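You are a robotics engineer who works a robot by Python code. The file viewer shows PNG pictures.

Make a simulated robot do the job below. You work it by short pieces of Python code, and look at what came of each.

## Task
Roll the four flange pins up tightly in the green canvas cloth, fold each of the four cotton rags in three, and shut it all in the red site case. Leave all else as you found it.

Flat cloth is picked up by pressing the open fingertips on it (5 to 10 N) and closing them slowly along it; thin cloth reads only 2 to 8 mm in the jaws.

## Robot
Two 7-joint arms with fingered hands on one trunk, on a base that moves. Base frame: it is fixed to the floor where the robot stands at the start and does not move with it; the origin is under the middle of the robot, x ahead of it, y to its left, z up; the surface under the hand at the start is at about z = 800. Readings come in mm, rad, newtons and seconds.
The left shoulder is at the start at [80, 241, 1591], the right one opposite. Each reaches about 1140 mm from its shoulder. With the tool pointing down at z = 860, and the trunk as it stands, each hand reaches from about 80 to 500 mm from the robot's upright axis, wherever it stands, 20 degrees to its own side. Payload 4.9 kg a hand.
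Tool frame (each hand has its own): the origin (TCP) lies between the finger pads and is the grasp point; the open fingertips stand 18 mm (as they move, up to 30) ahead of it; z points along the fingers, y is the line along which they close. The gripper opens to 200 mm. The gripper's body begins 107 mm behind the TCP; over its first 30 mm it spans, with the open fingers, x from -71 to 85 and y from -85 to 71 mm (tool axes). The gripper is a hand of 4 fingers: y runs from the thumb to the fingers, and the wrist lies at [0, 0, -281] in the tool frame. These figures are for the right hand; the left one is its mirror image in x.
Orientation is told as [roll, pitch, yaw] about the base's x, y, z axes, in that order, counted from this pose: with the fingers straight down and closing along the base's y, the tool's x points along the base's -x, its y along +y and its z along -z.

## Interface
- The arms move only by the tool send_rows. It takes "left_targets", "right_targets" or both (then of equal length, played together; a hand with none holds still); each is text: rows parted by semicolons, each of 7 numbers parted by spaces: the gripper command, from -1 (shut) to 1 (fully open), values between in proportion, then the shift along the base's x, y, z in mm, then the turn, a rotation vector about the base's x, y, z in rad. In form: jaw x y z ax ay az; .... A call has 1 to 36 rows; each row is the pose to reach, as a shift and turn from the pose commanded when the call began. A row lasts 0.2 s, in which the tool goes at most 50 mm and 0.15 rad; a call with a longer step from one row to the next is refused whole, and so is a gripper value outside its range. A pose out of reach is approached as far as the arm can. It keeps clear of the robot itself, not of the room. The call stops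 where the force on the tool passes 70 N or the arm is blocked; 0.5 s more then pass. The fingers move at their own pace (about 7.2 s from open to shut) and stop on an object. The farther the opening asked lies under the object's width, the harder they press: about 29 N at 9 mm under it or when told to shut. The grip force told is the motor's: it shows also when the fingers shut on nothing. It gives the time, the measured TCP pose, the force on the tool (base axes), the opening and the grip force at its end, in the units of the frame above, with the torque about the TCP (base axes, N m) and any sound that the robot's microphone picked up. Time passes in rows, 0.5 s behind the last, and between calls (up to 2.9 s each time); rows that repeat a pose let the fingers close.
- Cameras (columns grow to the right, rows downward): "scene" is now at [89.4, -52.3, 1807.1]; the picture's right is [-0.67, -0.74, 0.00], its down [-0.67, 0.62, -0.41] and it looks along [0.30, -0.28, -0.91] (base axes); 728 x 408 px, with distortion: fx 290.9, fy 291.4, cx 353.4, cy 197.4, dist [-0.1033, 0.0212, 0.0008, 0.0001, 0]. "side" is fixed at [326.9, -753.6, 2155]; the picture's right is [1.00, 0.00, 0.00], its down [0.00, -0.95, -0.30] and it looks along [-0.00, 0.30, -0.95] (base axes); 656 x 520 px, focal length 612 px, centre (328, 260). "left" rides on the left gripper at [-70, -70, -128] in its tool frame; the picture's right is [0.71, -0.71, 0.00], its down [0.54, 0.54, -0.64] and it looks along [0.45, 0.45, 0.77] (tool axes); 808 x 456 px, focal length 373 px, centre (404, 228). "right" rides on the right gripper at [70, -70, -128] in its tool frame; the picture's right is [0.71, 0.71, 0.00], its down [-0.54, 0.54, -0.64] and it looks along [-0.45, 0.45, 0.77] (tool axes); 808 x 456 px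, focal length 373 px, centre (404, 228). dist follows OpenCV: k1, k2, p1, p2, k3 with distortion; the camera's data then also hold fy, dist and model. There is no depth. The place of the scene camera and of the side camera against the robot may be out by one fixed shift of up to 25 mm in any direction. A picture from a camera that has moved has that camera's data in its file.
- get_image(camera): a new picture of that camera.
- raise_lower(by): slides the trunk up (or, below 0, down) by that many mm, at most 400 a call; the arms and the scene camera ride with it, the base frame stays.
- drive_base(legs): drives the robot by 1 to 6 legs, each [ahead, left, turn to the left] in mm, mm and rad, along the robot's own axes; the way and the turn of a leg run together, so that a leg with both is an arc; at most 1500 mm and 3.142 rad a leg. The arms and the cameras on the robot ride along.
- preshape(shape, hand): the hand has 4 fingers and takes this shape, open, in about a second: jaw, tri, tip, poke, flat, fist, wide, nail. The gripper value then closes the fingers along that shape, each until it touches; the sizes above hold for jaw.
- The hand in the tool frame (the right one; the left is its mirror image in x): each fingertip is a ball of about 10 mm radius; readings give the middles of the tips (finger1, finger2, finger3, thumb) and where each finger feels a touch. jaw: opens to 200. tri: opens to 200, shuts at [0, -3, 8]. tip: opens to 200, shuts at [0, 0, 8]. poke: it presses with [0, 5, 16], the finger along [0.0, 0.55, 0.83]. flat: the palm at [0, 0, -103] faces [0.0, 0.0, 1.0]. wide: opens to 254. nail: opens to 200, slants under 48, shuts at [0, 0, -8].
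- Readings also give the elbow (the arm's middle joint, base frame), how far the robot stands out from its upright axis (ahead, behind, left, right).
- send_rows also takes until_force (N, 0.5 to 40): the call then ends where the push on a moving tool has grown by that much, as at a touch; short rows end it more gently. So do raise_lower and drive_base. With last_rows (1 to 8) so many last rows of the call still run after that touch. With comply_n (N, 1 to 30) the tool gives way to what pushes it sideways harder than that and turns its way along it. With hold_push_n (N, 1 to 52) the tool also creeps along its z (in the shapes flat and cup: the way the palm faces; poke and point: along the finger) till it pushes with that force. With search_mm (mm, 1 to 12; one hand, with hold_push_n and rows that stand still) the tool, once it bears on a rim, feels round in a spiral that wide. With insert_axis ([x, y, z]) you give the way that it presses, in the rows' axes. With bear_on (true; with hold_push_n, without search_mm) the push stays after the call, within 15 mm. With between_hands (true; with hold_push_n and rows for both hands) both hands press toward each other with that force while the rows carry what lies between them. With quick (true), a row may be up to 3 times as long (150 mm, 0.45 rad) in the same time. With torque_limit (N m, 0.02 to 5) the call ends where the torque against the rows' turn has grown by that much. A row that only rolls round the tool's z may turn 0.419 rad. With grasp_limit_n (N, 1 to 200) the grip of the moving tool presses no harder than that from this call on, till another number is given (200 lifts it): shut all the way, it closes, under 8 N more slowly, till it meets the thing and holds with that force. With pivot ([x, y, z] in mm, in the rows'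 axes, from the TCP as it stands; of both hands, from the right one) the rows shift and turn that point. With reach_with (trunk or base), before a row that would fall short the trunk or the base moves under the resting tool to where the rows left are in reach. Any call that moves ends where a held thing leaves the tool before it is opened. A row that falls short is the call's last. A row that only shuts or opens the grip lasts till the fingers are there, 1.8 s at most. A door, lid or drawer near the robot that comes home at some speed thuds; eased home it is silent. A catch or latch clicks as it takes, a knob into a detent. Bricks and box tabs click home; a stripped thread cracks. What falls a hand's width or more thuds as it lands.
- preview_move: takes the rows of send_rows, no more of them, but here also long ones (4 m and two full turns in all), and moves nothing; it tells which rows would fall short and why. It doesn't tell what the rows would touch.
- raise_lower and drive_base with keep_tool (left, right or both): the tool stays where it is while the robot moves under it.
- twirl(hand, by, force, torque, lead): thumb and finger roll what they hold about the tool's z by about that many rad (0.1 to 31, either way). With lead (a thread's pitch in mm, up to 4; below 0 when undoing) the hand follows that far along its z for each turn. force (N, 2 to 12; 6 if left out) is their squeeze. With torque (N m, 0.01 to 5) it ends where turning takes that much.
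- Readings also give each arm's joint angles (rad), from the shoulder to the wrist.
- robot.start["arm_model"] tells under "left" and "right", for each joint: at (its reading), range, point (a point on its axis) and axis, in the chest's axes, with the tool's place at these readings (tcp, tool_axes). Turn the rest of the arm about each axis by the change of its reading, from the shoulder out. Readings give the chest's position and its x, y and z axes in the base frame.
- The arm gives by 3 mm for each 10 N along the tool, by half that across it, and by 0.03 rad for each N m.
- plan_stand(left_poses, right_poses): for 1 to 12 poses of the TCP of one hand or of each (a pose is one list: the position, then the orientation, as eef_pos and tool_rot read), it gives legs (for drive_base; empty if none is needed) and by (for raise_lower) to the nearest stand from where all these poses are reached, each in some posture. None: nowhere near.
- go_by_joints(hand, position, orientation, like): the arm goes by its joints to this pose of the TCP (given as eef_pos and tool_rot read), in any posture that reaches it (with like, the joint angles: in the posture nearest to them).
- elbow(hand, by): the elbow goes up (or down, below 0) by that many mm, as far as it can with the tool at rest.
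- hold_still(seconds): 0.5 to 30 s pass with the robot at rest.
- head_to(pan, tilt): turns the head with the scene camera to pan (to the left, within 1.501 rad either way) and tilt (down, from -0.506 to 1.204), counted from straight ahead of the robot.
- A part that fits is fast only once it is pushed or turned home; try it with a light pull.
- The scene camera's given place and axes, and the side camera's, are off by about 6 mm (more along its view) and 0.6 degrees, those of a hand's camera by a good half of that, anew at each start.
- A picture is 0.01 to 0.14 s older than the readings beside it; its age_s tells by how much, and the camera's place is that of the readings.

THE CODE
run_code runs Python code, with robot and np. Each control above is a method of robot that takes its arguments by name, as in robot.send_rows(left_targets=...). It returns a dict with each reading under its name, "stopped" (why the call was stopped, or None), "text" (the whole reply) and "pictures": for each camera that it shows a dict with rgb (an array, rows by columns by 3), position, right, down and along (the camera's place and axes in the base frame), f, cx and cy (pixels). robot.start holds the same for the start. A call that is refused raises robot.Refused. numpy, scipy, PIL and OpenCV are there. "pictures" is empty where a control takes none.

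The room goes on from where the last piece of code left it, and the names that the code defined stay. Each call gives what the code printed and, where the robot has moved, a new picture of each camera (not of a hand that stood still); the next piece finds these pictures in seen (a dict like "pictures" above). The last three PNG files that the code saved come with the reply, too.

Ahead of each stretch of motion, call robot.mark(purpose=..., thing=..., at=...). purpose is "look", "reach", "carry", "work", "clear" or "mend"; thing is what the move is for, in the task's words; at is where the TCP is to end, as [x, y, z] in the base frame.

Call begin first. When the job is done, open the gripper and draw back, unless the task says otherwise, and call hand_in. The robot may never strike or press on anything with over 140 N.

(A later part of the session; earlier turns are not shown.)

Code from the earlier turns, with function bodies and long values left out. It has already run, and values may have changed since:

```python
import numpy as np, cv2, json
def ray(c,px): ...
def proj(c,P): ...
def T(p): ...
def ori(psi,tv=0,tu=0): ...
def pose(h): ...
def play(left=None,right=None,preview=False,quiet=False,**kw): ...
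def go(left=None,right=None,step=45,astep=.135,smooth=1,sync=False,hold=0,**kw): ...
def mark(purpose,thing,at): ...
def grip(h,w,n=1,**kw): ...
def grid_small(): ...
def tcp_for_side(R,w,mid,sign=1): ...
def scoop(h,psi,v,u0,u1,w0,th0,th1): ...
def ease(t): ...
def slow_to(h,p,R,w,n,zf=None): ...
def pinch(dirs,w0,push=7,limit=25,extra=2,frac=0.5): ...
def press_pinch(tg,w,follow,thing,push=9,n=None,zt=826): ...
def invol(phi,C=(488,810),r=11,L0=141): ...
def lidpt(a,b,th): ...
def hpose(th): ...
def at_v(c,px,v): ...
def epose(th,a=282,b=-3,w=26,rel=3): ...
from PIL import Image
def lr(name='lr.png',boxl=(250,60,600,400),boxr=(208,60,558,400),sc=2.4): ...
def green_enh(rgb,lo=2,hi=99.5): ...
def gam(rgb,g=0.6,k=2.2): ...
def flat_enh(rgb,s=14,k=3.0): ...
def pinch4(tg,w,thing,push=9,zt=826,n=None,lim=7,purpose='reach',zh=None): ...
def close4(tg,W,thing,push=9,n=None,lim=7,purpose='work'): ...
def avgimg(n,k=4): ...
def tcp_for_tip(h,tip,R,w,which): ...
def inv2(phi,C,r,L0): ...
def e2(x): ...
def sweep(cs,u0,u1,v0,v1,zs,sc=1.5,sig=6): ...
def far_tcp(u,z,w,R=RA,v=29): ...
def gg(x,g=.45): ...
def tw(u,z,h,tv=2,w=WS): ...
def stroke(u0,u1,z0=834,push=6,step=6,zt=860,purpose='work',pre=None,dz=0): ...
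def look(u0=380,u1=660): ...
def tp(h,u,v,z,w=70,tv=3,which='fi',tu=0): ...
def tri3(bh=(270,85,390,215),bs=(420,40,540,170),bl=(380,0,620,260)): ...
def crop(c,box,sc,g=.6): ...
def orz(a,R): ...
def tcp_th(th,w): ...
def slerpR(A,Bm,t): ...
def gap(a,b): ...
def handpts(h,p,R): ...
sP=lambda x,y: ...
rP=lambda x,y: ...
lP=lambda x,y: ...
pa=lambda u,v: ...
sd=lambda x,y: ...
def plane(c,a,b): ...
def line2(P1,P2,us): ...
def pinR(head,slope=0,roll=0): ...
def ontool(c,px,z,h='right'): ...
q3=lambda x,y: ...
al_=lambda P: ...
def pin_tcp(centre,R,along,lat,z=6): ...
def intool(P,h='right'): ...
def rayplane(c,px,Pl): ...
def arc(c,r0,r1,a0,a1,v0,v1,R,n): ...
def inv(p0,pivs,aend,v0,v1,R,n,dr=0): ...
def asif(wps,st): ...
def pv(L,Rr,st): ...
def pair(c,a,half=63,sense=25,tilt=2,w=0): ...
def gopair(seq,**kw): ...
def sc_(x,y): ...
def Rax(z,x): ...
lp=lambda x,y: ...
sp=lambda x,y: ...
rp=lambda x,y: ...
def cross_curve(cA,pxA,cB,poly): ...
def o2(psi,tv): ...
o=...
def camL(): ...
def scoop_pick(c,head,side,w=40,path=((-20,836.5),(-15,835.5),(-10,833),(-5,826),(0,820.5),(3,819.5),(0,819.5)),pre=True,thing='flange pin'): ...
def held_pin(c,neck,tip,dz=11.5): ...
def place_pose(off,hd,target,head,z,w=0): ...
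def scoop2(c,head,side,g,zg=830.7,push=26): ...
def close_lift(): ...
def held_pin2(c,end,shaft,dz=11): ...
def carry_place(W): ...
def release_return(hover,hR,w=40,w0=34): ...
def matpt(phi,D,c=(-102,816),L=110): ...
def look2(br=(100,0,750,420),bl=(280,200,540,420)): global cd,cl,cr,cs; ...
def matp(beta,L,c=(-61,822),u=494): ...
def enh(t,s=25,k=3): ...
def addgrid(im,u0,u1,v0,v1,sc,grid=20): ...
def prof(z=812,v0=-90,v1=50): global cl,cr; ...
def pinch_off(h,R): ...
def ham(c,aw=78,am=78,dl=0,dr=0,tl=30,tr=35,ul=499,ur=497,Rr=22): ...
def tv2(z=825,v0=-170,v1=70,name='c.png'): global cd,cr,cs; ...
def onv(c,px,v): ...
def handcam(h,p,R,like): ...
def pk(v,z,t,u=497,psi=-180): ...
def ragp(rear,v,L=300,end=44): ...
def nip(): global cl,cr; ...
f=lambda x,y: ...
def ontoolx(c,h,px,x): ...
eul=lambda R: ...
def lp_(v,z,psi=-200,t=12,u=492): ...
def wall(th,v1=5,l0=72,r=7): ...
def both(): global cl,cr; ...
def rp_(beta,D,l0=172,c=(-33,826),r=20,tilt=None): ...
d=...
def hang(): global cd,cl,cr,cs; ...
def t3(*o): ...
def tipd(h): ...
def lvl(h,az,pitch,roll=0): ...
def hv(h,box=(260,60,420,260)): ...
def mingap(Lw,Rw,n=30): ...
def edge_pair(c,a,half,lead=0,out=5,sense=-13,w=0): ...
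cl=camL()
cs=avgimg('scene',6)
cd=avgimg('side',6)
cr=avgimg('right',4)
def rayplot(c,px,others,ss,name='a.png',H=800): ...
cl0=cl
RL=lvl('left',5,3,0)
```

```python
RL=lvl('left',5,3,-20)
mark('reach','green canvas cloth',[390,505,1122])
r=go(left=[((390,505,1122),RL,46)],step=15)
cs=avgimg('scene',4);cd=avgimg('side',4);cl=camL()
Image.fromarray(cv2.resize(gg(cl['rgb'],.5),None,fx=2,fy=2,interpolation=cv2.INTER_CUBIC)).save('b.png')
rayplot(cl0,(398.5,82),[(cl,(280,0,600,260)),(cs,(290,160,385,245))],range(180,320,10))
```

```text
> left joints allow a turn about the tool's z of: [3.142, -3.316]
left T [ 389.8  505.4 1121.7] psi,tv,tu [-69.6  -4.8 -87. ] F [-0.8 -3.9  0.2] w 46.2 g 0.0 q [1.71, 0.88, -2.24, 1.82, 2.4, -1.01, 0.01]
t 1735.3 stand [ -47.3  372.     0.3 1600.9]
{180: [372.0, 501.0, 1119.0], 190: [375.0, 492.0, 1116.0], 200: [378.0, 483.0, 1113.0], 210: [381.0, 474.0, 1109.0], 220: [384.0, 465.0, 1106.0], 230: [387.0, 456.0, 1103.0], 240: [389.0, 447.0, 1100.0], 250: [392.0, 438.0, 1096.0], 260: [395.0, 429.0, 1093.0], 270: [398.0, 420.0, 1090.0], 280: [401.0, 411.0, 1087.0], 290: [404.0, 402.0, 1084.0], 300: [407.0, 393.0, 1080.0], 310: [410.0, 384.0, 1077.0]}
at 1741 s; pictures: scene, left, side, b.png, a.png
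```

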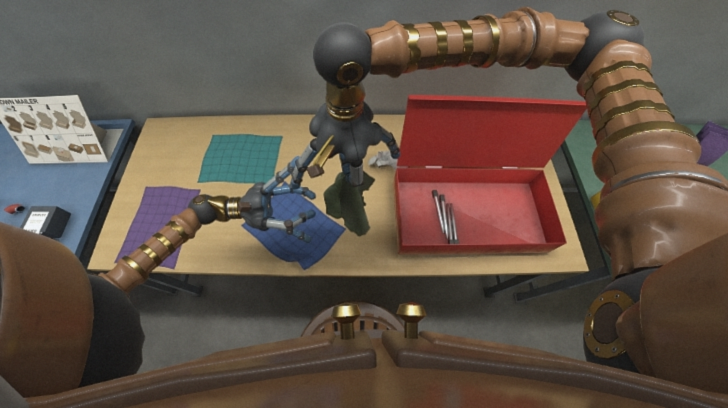

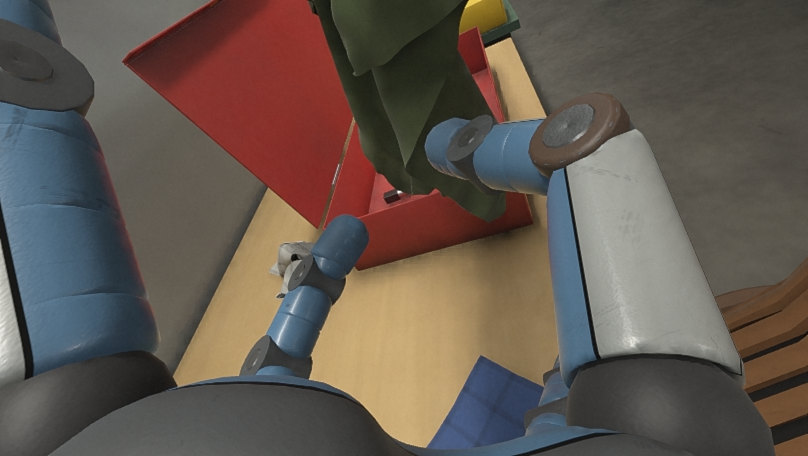

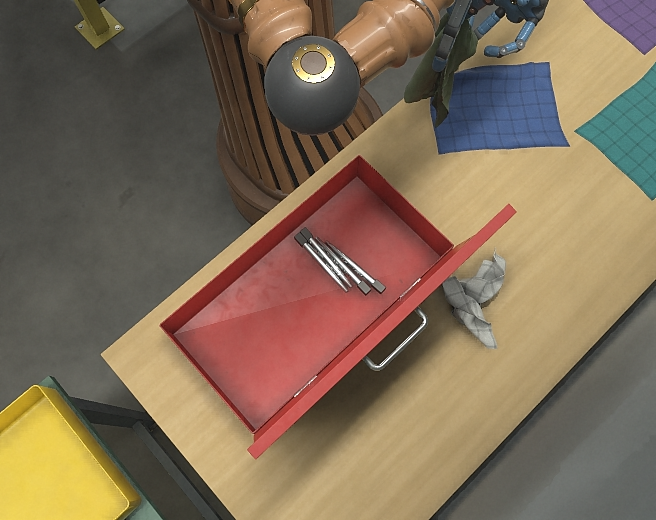

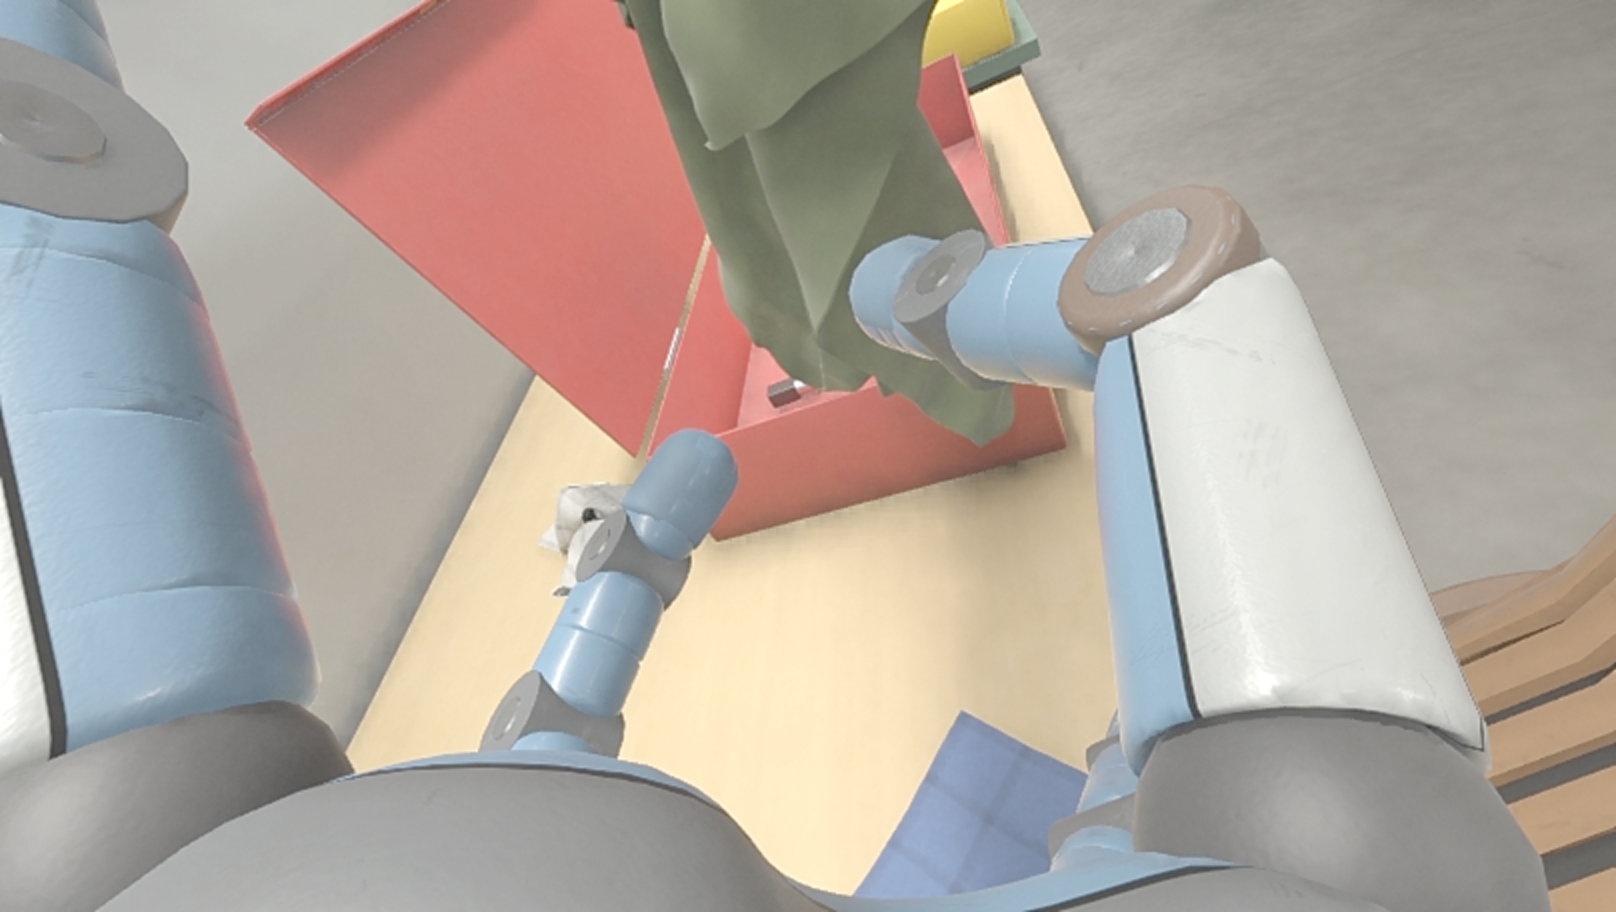

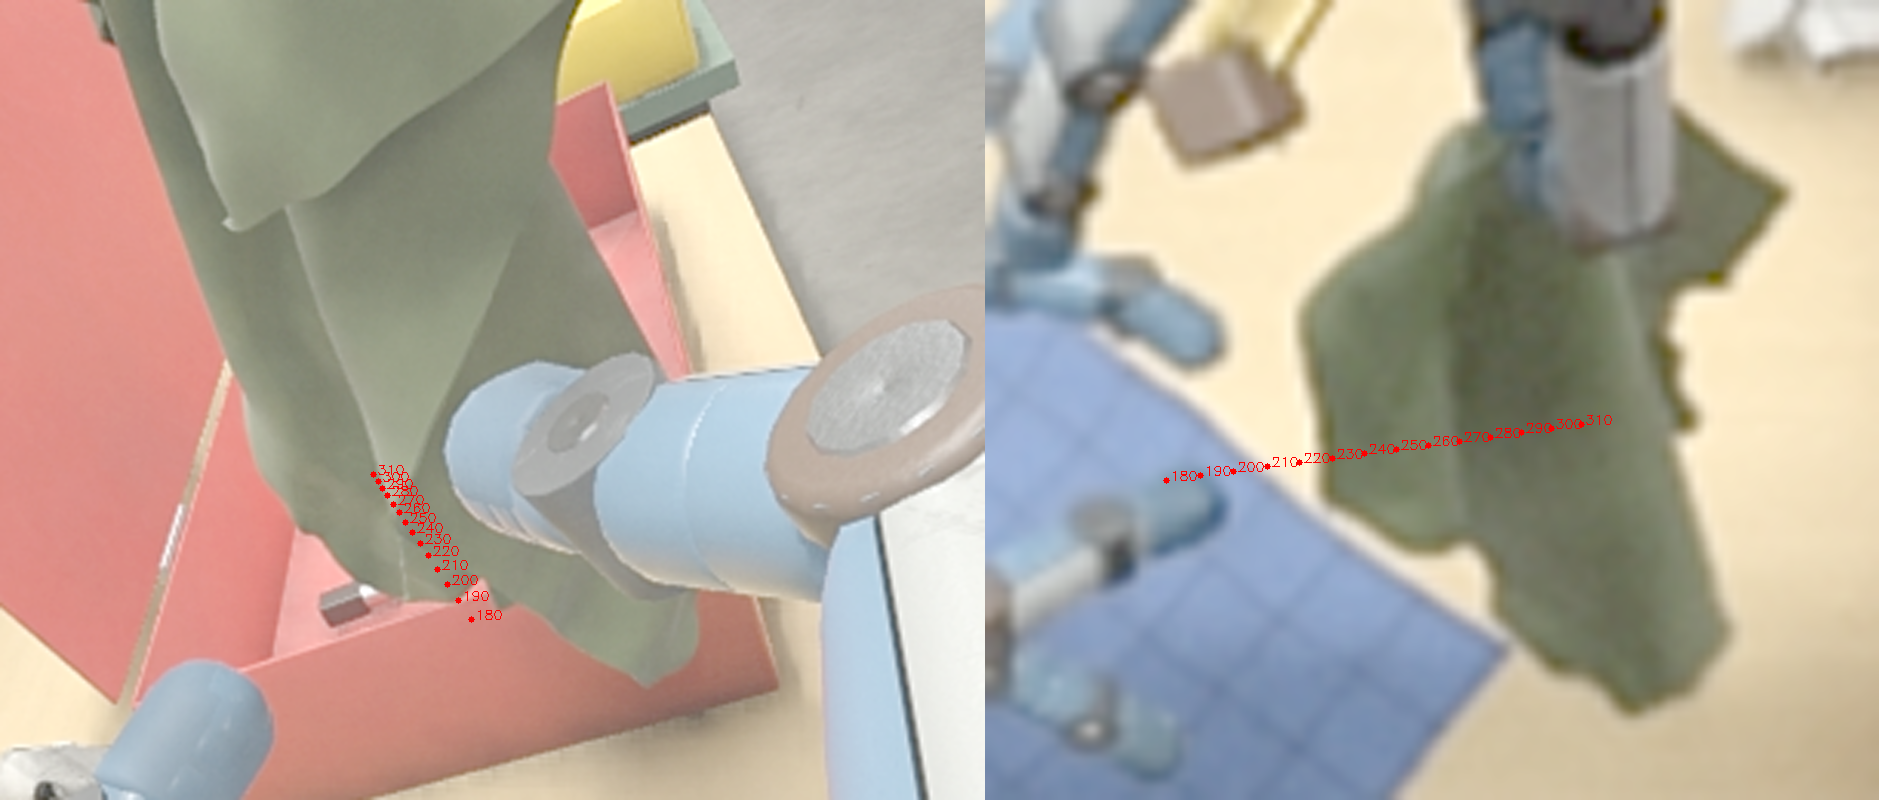

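```python
cr=avgimg('right',3)
t3((cl,(355,74)),(cs,(326,213)));t3((cl,(355,74)),(cd,(473.5,55)));t3((cl,(355,74)),(cs,(324,193)))
t3((cl,(490,221)),(cl0,(510,120)),(cs,(359,236)))
rayplot(cl,(355,74),[(cs,(315,165,385,245)),(cd,(425,0,505,105)),(cr,(400,0,540,200))],range(150,280,10))
```

```text
[ 371.  455. 1158.] [21.0, 21.0]
[ 413.  433. 1156.] [14.6, 14.6]
[ 394.  457. 1168.] [4.4, 4.4]
[365. 364. 968.] [4.3, 7.4, 9.7]
{150: [381.0, 486.0, 1176.0], 160: [383.0, 477.0, 1173.0], 170: [386.0, 468.0, 1170.0], 180: [389.0, 459.0, 1167.0], 190: [392.0, 450.0, 1164.0], 200: [395.0, 441.0, 1161.0], 210: [398.0, 431.0, 1159.0], 220: [401.0, 422.0, 1156.0], 230: [404.0, 413.0, 1153.0], 240: [406.0, 404.0, 1150.0], 250: [409.0, 395.0, 1147.0], 260: [412.0, 386.0, 1145.0], 270: [415.0, 376.0, 1142.0]}
at 1745 s; pictures: a.png
```

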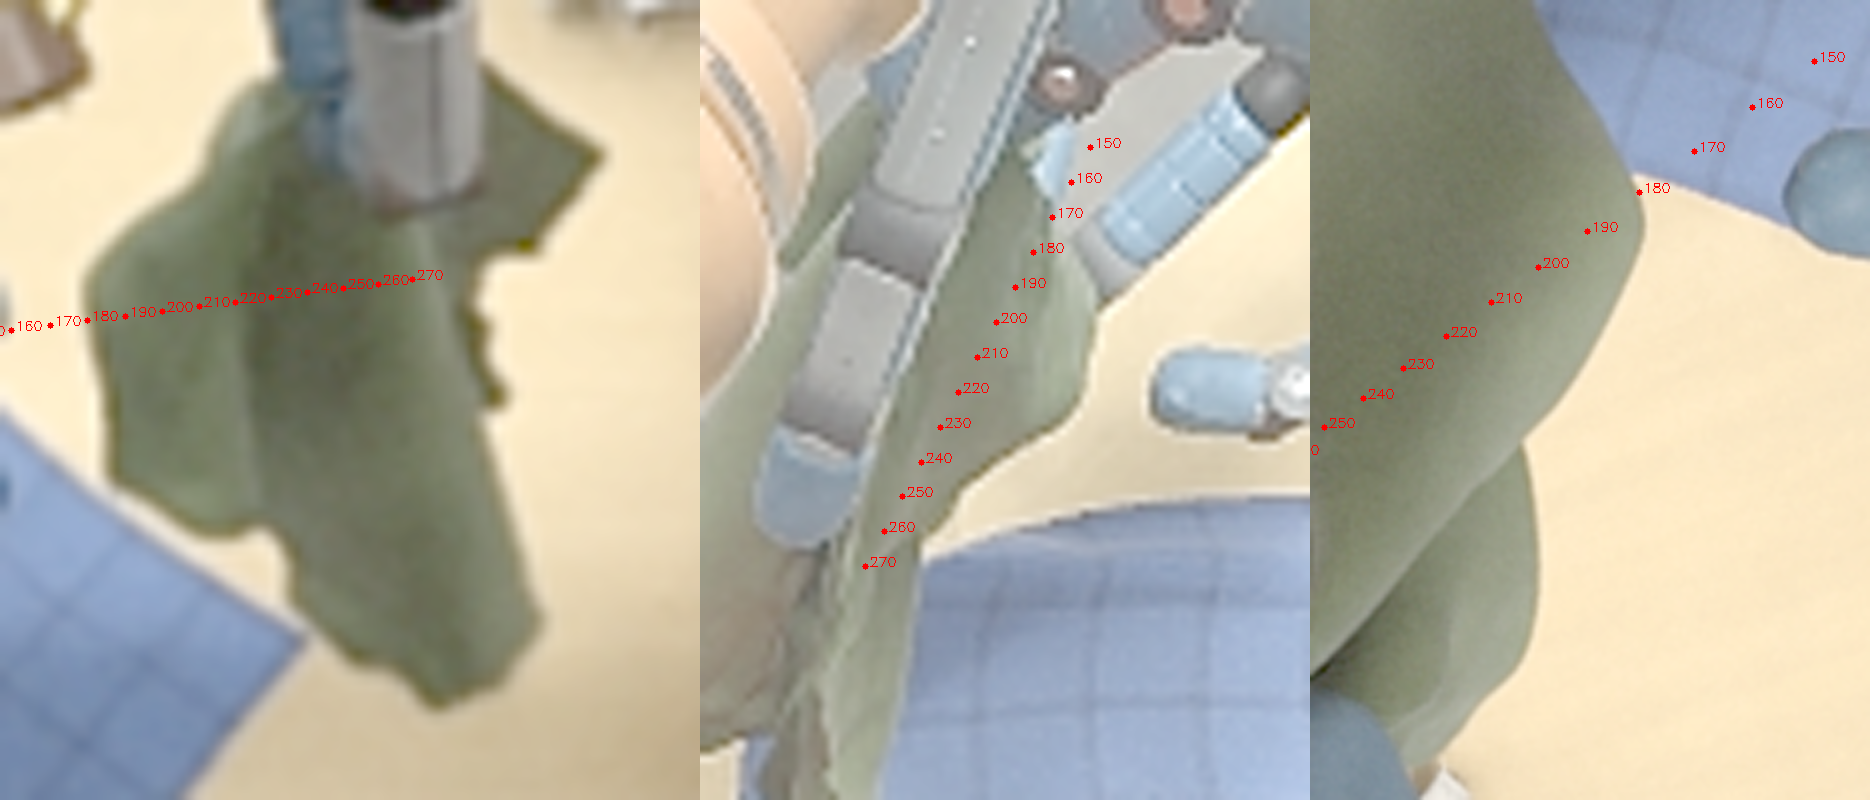

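```python
RL=lvl('left',3,5,28)
Lw=[((378,505,1060),lvl('left',4,4,8),46),((362,440,1000),RL,46)]
go(left=Lw+[((362,370,998),RL,46)],preview=True)
print(mingap(Lw,[((400,400,1290),ori(-70),0)]*2)[::3])
cl1=cl
mark('reach','green canvas cloth',[362,440,1000])
r=go(left=Lw,step=22)
cs=avgimg('scene',4);cd=avgimg('side',4);cl=camL()
Image.fromarray(cv2.resize(gg(cl['rgb'],.5),None,fx=2,fy=2,interpolation=cv2.INTER_CUBIC)).save('b.png')
rayplot(cl1,(490,221),[(cl,(280,0,600,260)),(cs,(290,170,385,255))],range(280,420,20))
```

```text
every row is in reach
left fingertips at the last pose, as now bent (base frame): [[470.0, 37.0, 1126.0], [533.0, -37.0, 1012.0], [584.0, -41.0, 870.0], [492.0, 5.0, 981.0]]
[(79, 191), (70, 200), (62, 210), (59, 220), (63, 231), (72, 241), (89, 250), (109, 259), (133, 270), (161, 282)]
  > left joints allow a turn about the tool's z of: [2.094, -4.363]
left T [ 361.6  439.5 1000.2] psi,tv,tu [-118.1   -3.1  -85.2] F [-1.3 -2.5  0.6] w 46.2 g 0.1 q [1.7, 0.7, -2.35, 1.58, 2.3, -1.01, -0.98]
t 1751.1 stand [ -47.3  372.     0.3 1600.9]
{280: [362.0, 424.0, 1023.0], 300: [363.0, 410.0, 1009.0], 320: [365.0, 396.0, 995.0], 340: [367.0, 381.0, 981.0], 360: [369.0, 367.0, 967.0], 380: [370.0, 353.0, 953.0], 400: [372.0, 338.0, 939.0]}
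at 1756 s; pictures: scene, left, side, b.png, a.png
```

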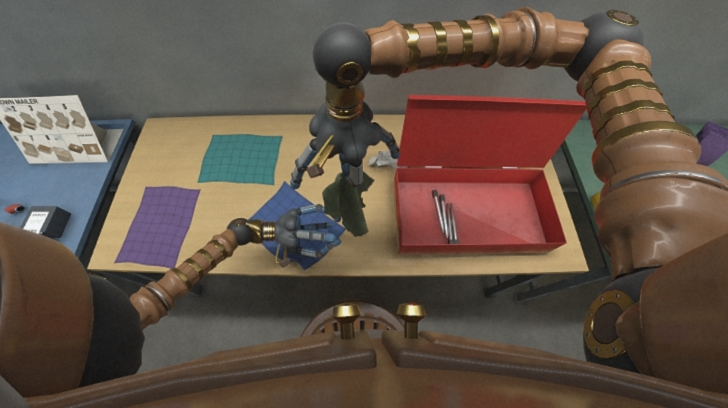

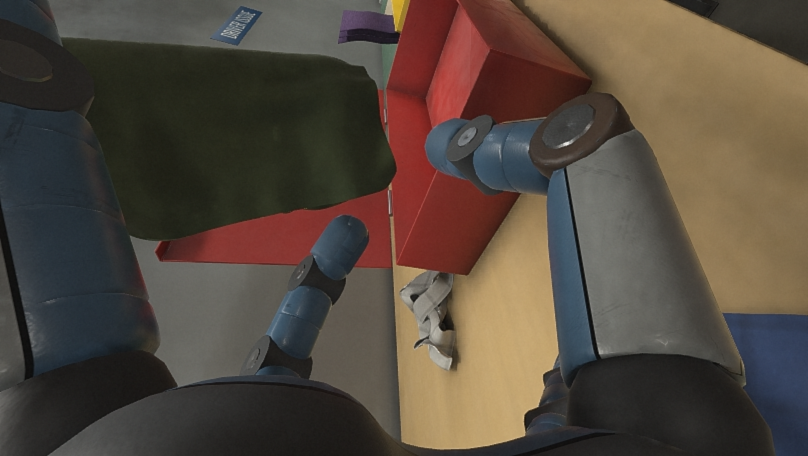

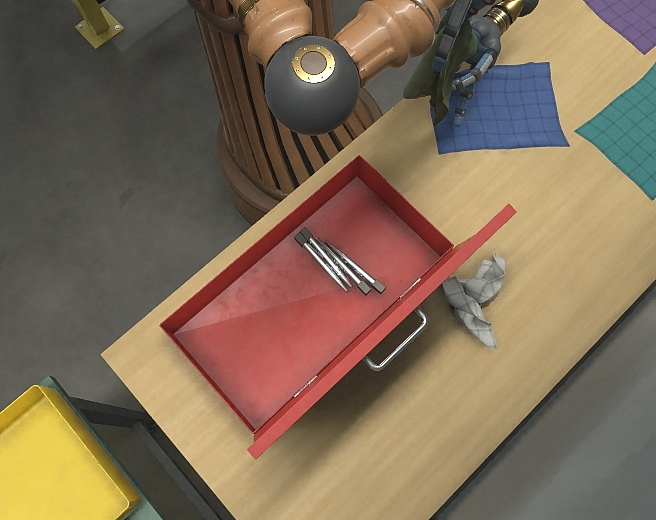

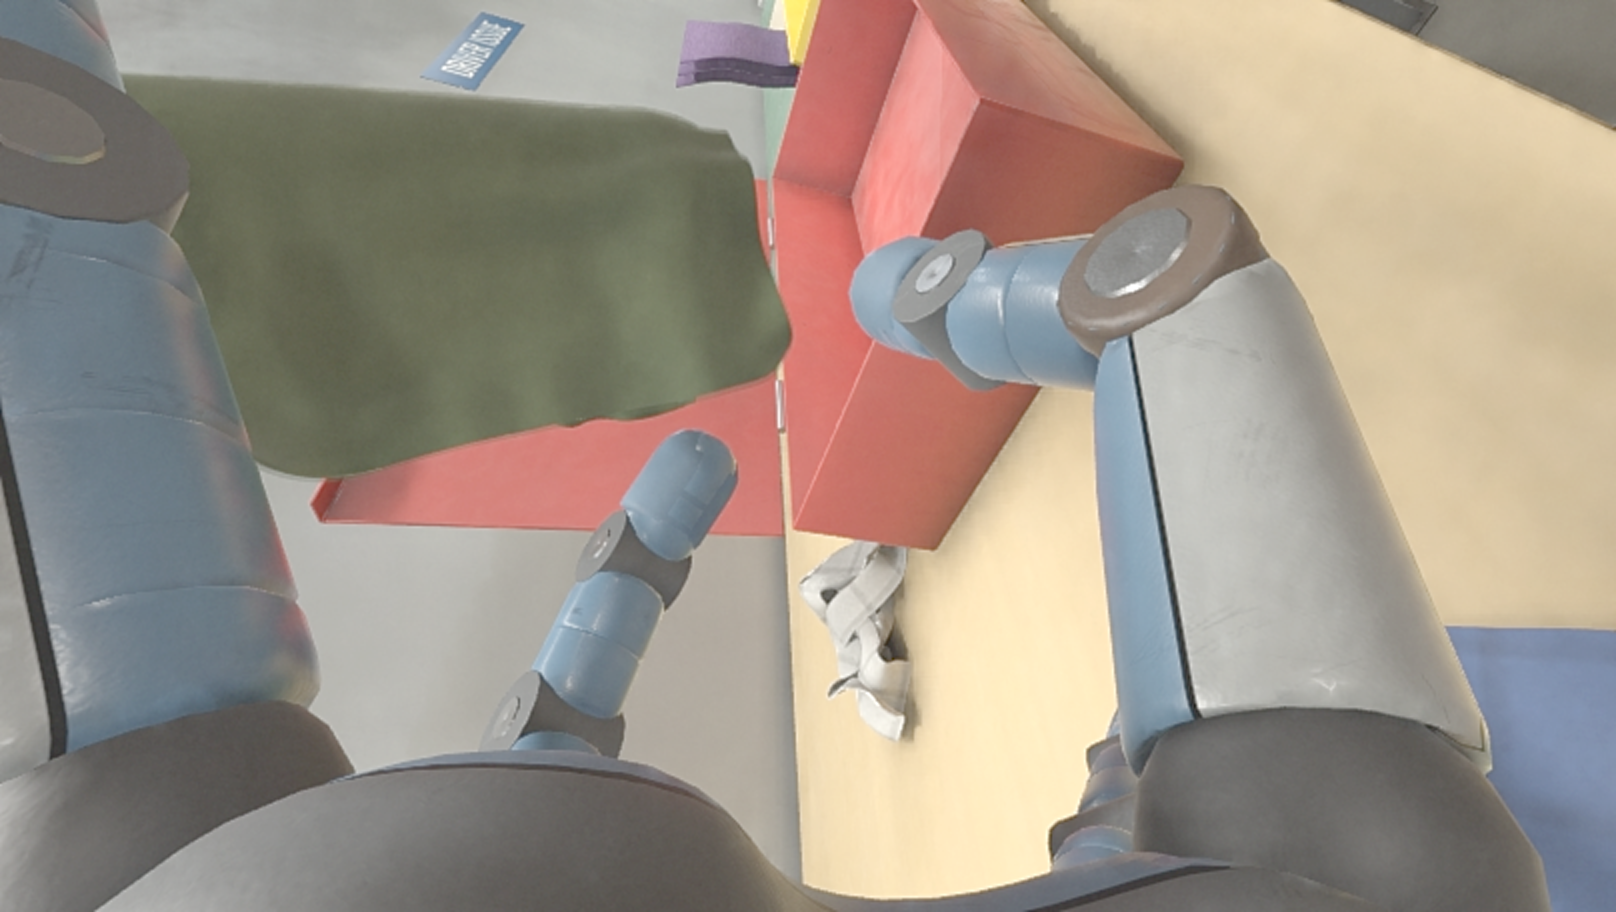

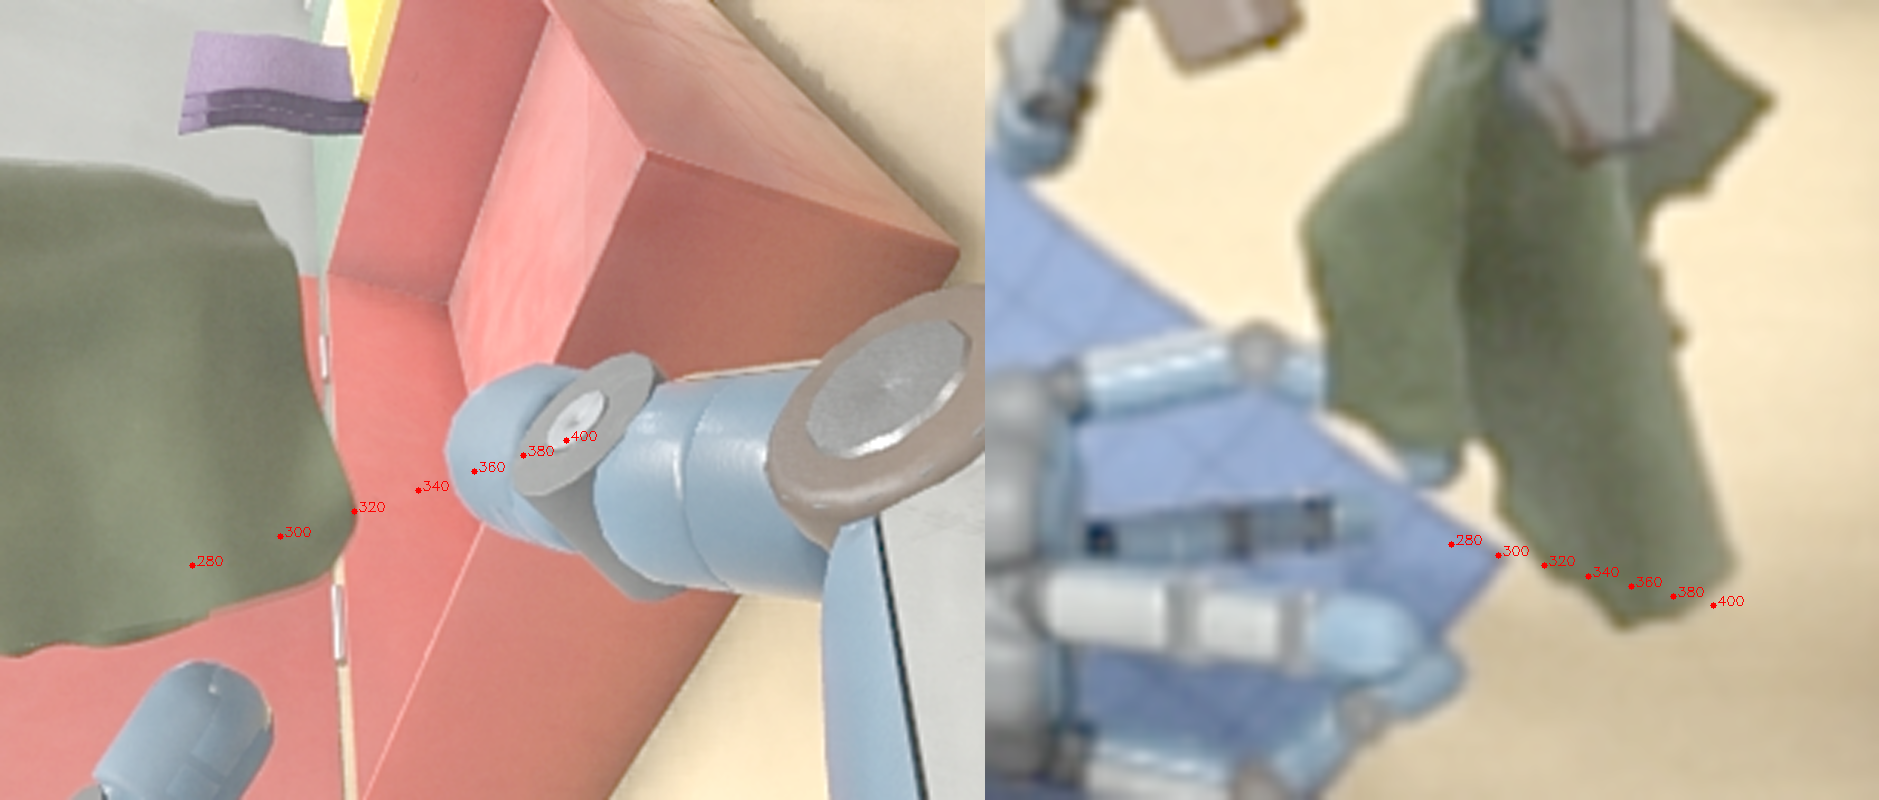

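```python
rayplot(cs,(358,236.5),[(cl,(100,0,460,260)),(cd,(390,50,460,135))],range(780,920,20),'a.png')
rayplot(cl,(395,170),[(cs,(320,185,385,255)),(cd,(390,50,470,135))],range(160,260,10),'b.png')
```

```text
{780: [312.0, 369.0, 1086.0], 800: [318.0, 369.0, 1068.0], 820: [325.0, 369.0, 1049.0], 840: [332.0, 368.0, 1030.0], 860: [338.0, 368.0, 1011.0], 880: [345.0, 368.0, 992.0], 900: [351.0, 368.0, 973.0]}
{160: [346.0, 429.0, 1003.0], 170: [351.0, 420.0, 1001.0], 180: [357.0, 412.0, 999.0], 190: [362.0, 404.0, 997.0], 200: [367.0, 396.0, 994.0], 210: [373.0, 388.0, 992.0], 220: [378.0, 380.0, 990.0], 230: [384.0, 372.0, 988.0], 240: [389.0, 364.0, 985.0], 250: [394.0, 355.0, 983.0]}
at 1756 s; pictures: a.png, b.png
```

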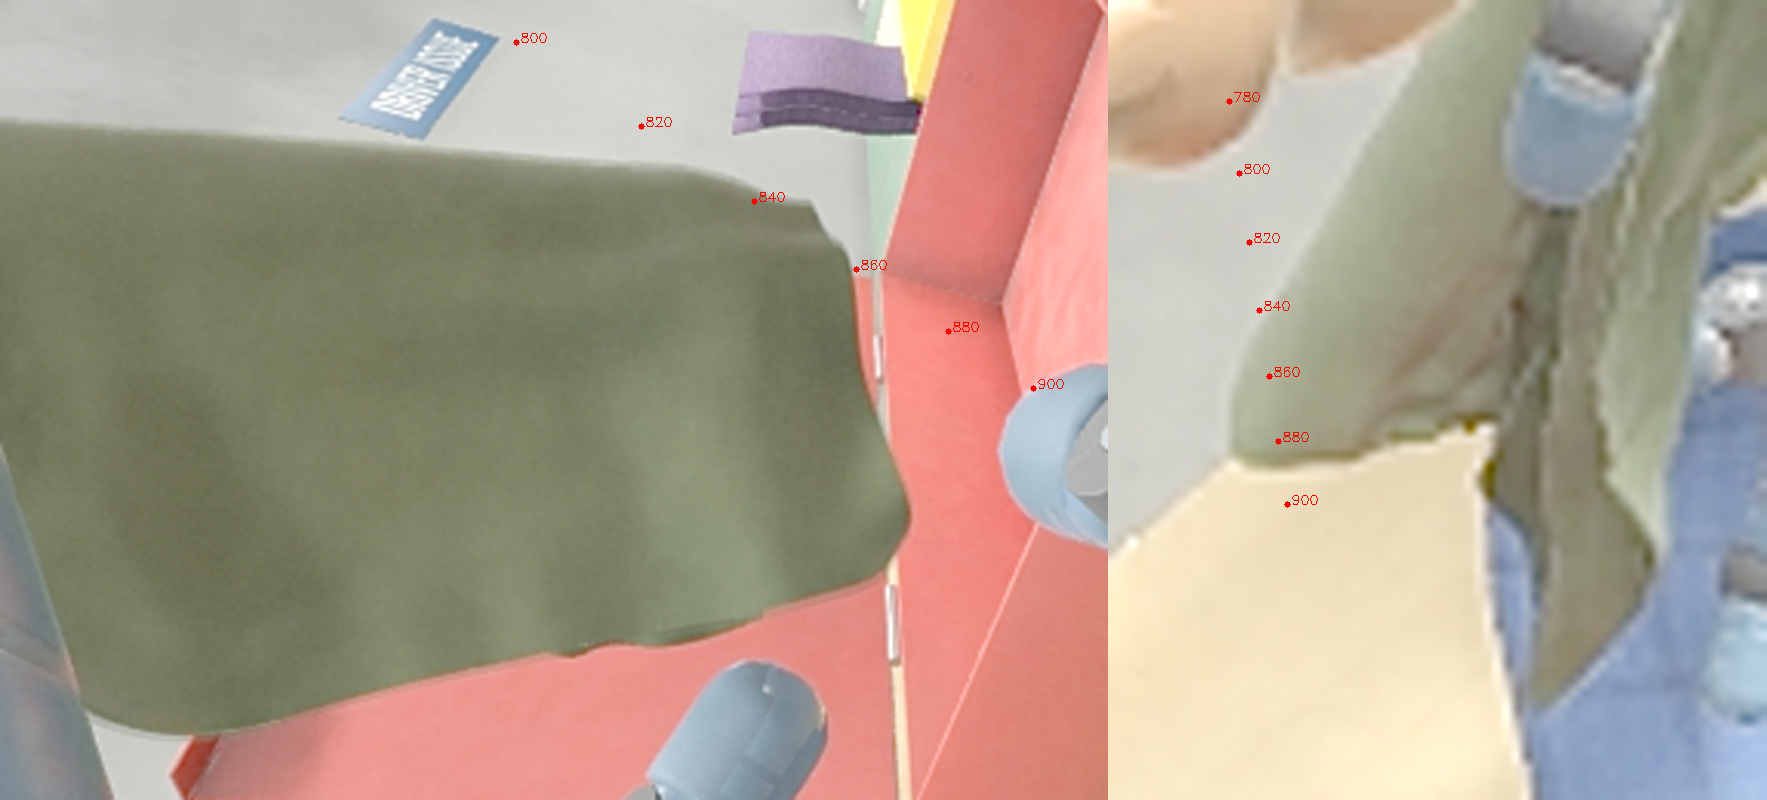

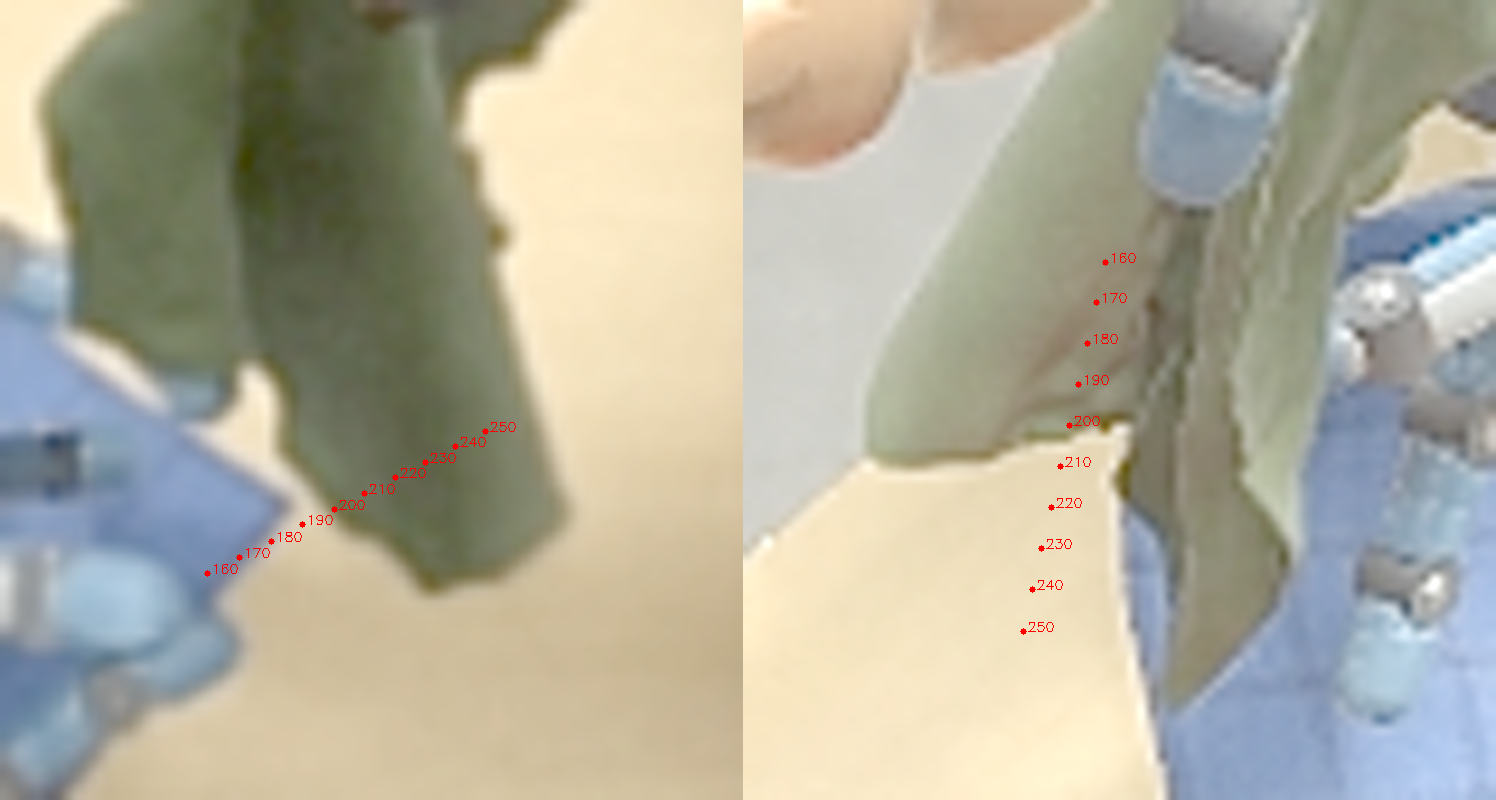

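```python
RL=lvl('left',-20,4,22)
pc=np.array([358,387,1021.]);pt=pc-T(RL[:,2])*7
pa=pt-T(RL[:,2])*45
print(pt,pa,pinch_off('left',RL))
mark('reach','green canvas cloth',pt)
r=go(left=[(pa,RL,38),(pt,RL,38)],step=12)
cs=avgimg('scene',3);cl=camL()
Image.fromarray(np.hstack([crop(cl,(200,40,560,300),3,.45),crop(cs,(300,180,390,258),10,.45)])).save('a.png')
```

```text
[ 360.4  393.6 1021.5] [ 375.7  435.7 1024.6] [-2.8 -7.9 -0.5]
  > left joints allow a turn about the tool's z of: [2.269, -4.014]
left T [ 360.8  393.7 1021.3] psi,tv,tu [-113.2   19.9  -85.7] F [-2.1 -1.5  1.3] w 39.5 g 0.1 q [1.24, 0.7, -2.09, 1.44, 2.29, -1.26, -0.81]
t 1759.3 stand [ -47.3  372.     0.3 1600.2]
at 1762 s; pictures: scene, left, side, a.png
```

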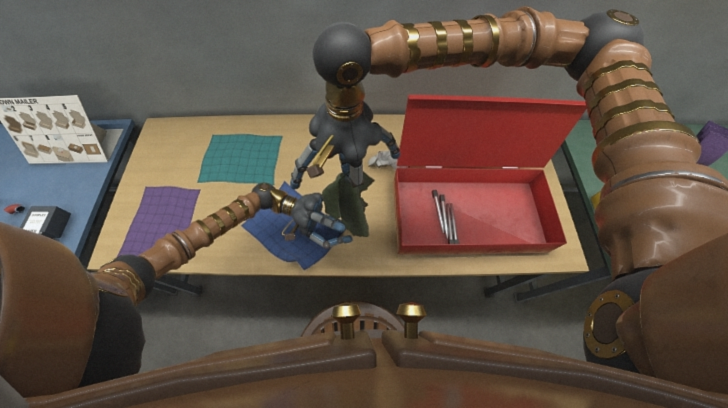

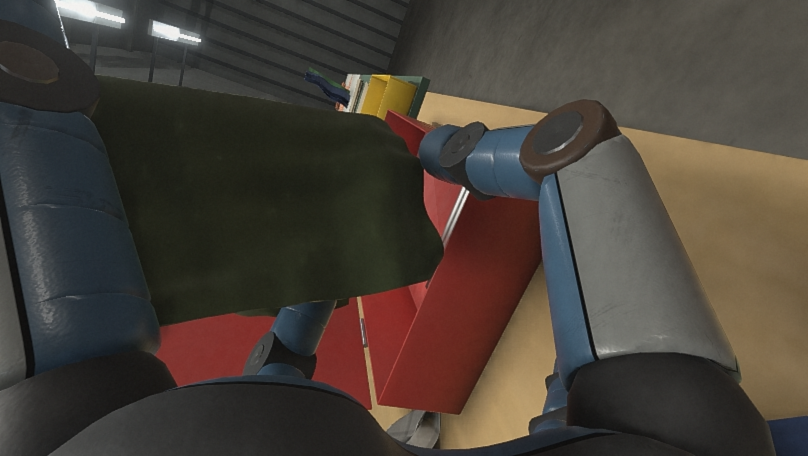

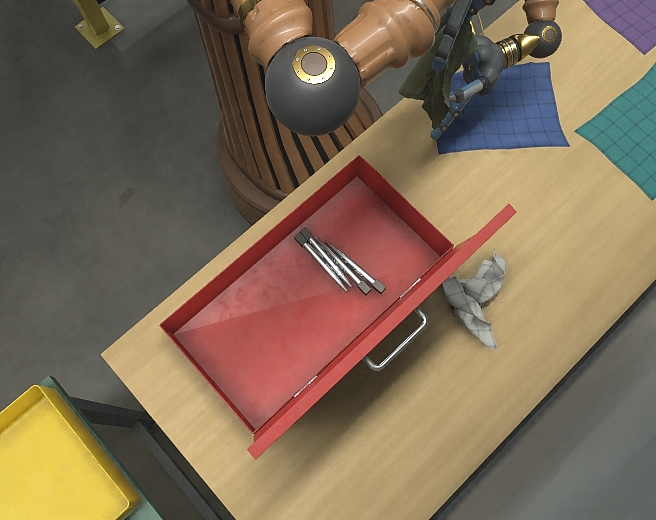

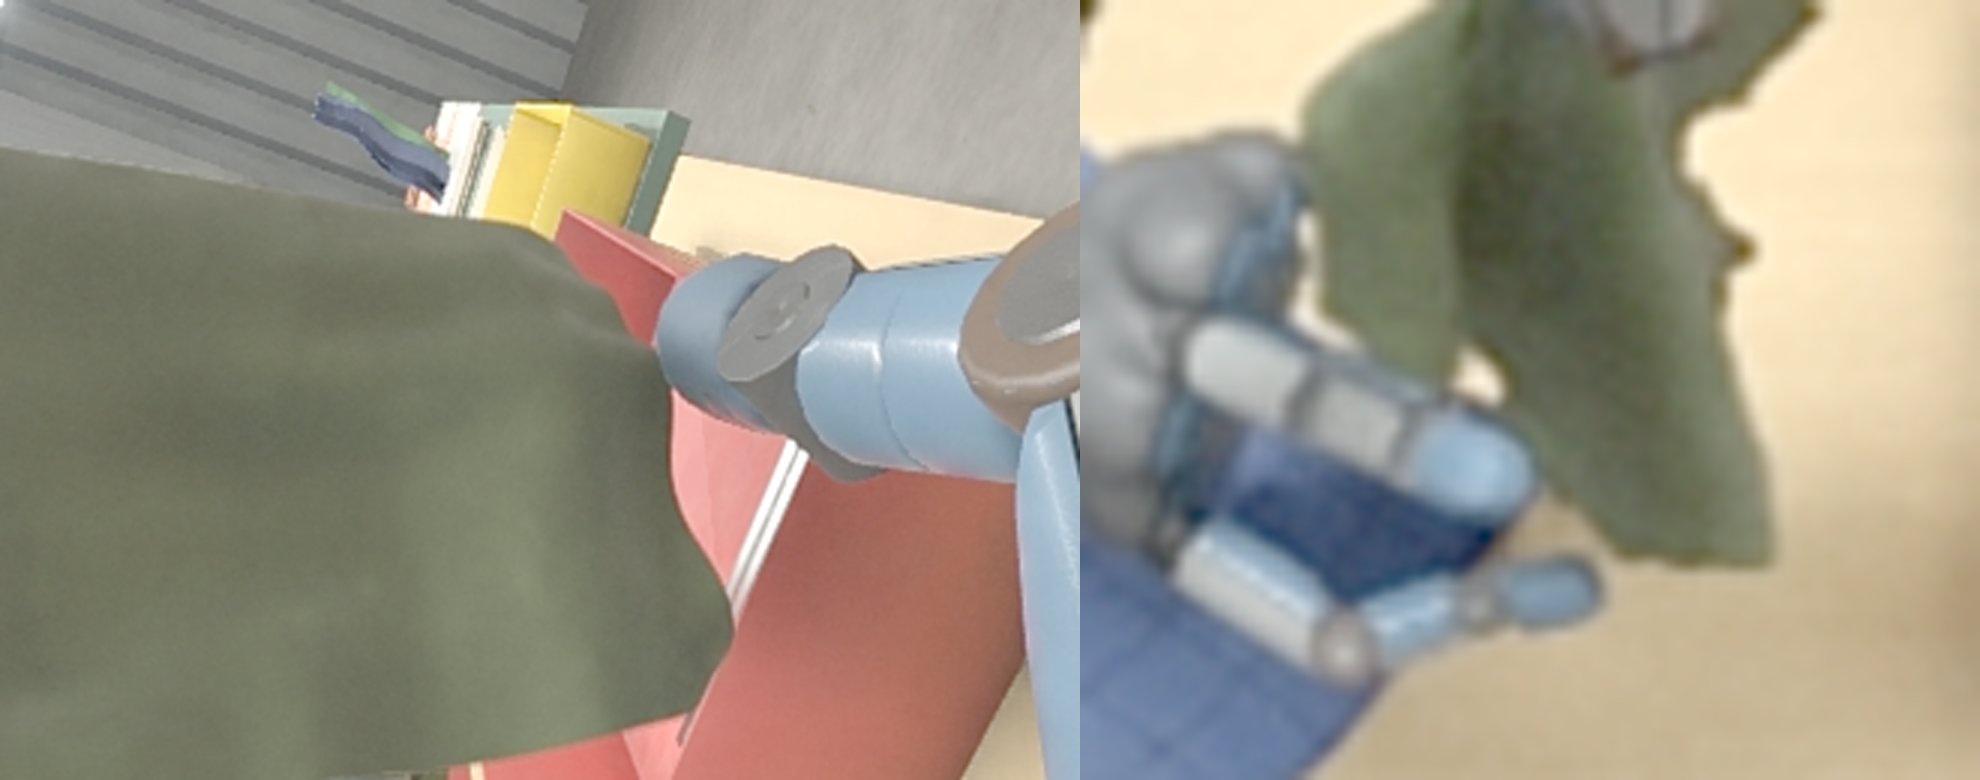

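```python
p=T(pose('left')[0]);p2=p+np.array([2,3,11.])
mark('work','green canvas cloth',p2)
r=play(left=[(p+(p2-p)*.5,RL,38),(p2,RL,30)]+[(p2,RL,0)]*2,grasp_limit_n=13)
print(tipd('left'))
cl=camL();Image.fromarray(crop(cl,(200,40,560,340),3,.45)).save('a.png')
```

```text
> left_mean force: [-2.77, -0.48, 1.27]
  > right_mean force: [0.78, 0.43, -0.58]
  > left joints allow a turn about the tool's z of: [2.443, -4.014]
left T [ 363.3  396.9 1032.2] psi,tv,tu [-113.3   19.9  -85.7] F [-1.3 -2.3  1.2] w 0.0 g 12.5 q [1.24, 0.72, -2.1, 1.47, 2.3, -1.25, -0.8]
t 1766.3 stand [ -47.3  372.     0.3 1600.5]
17.7
at 1768 s; pictures: scene, left, side, a.png
```

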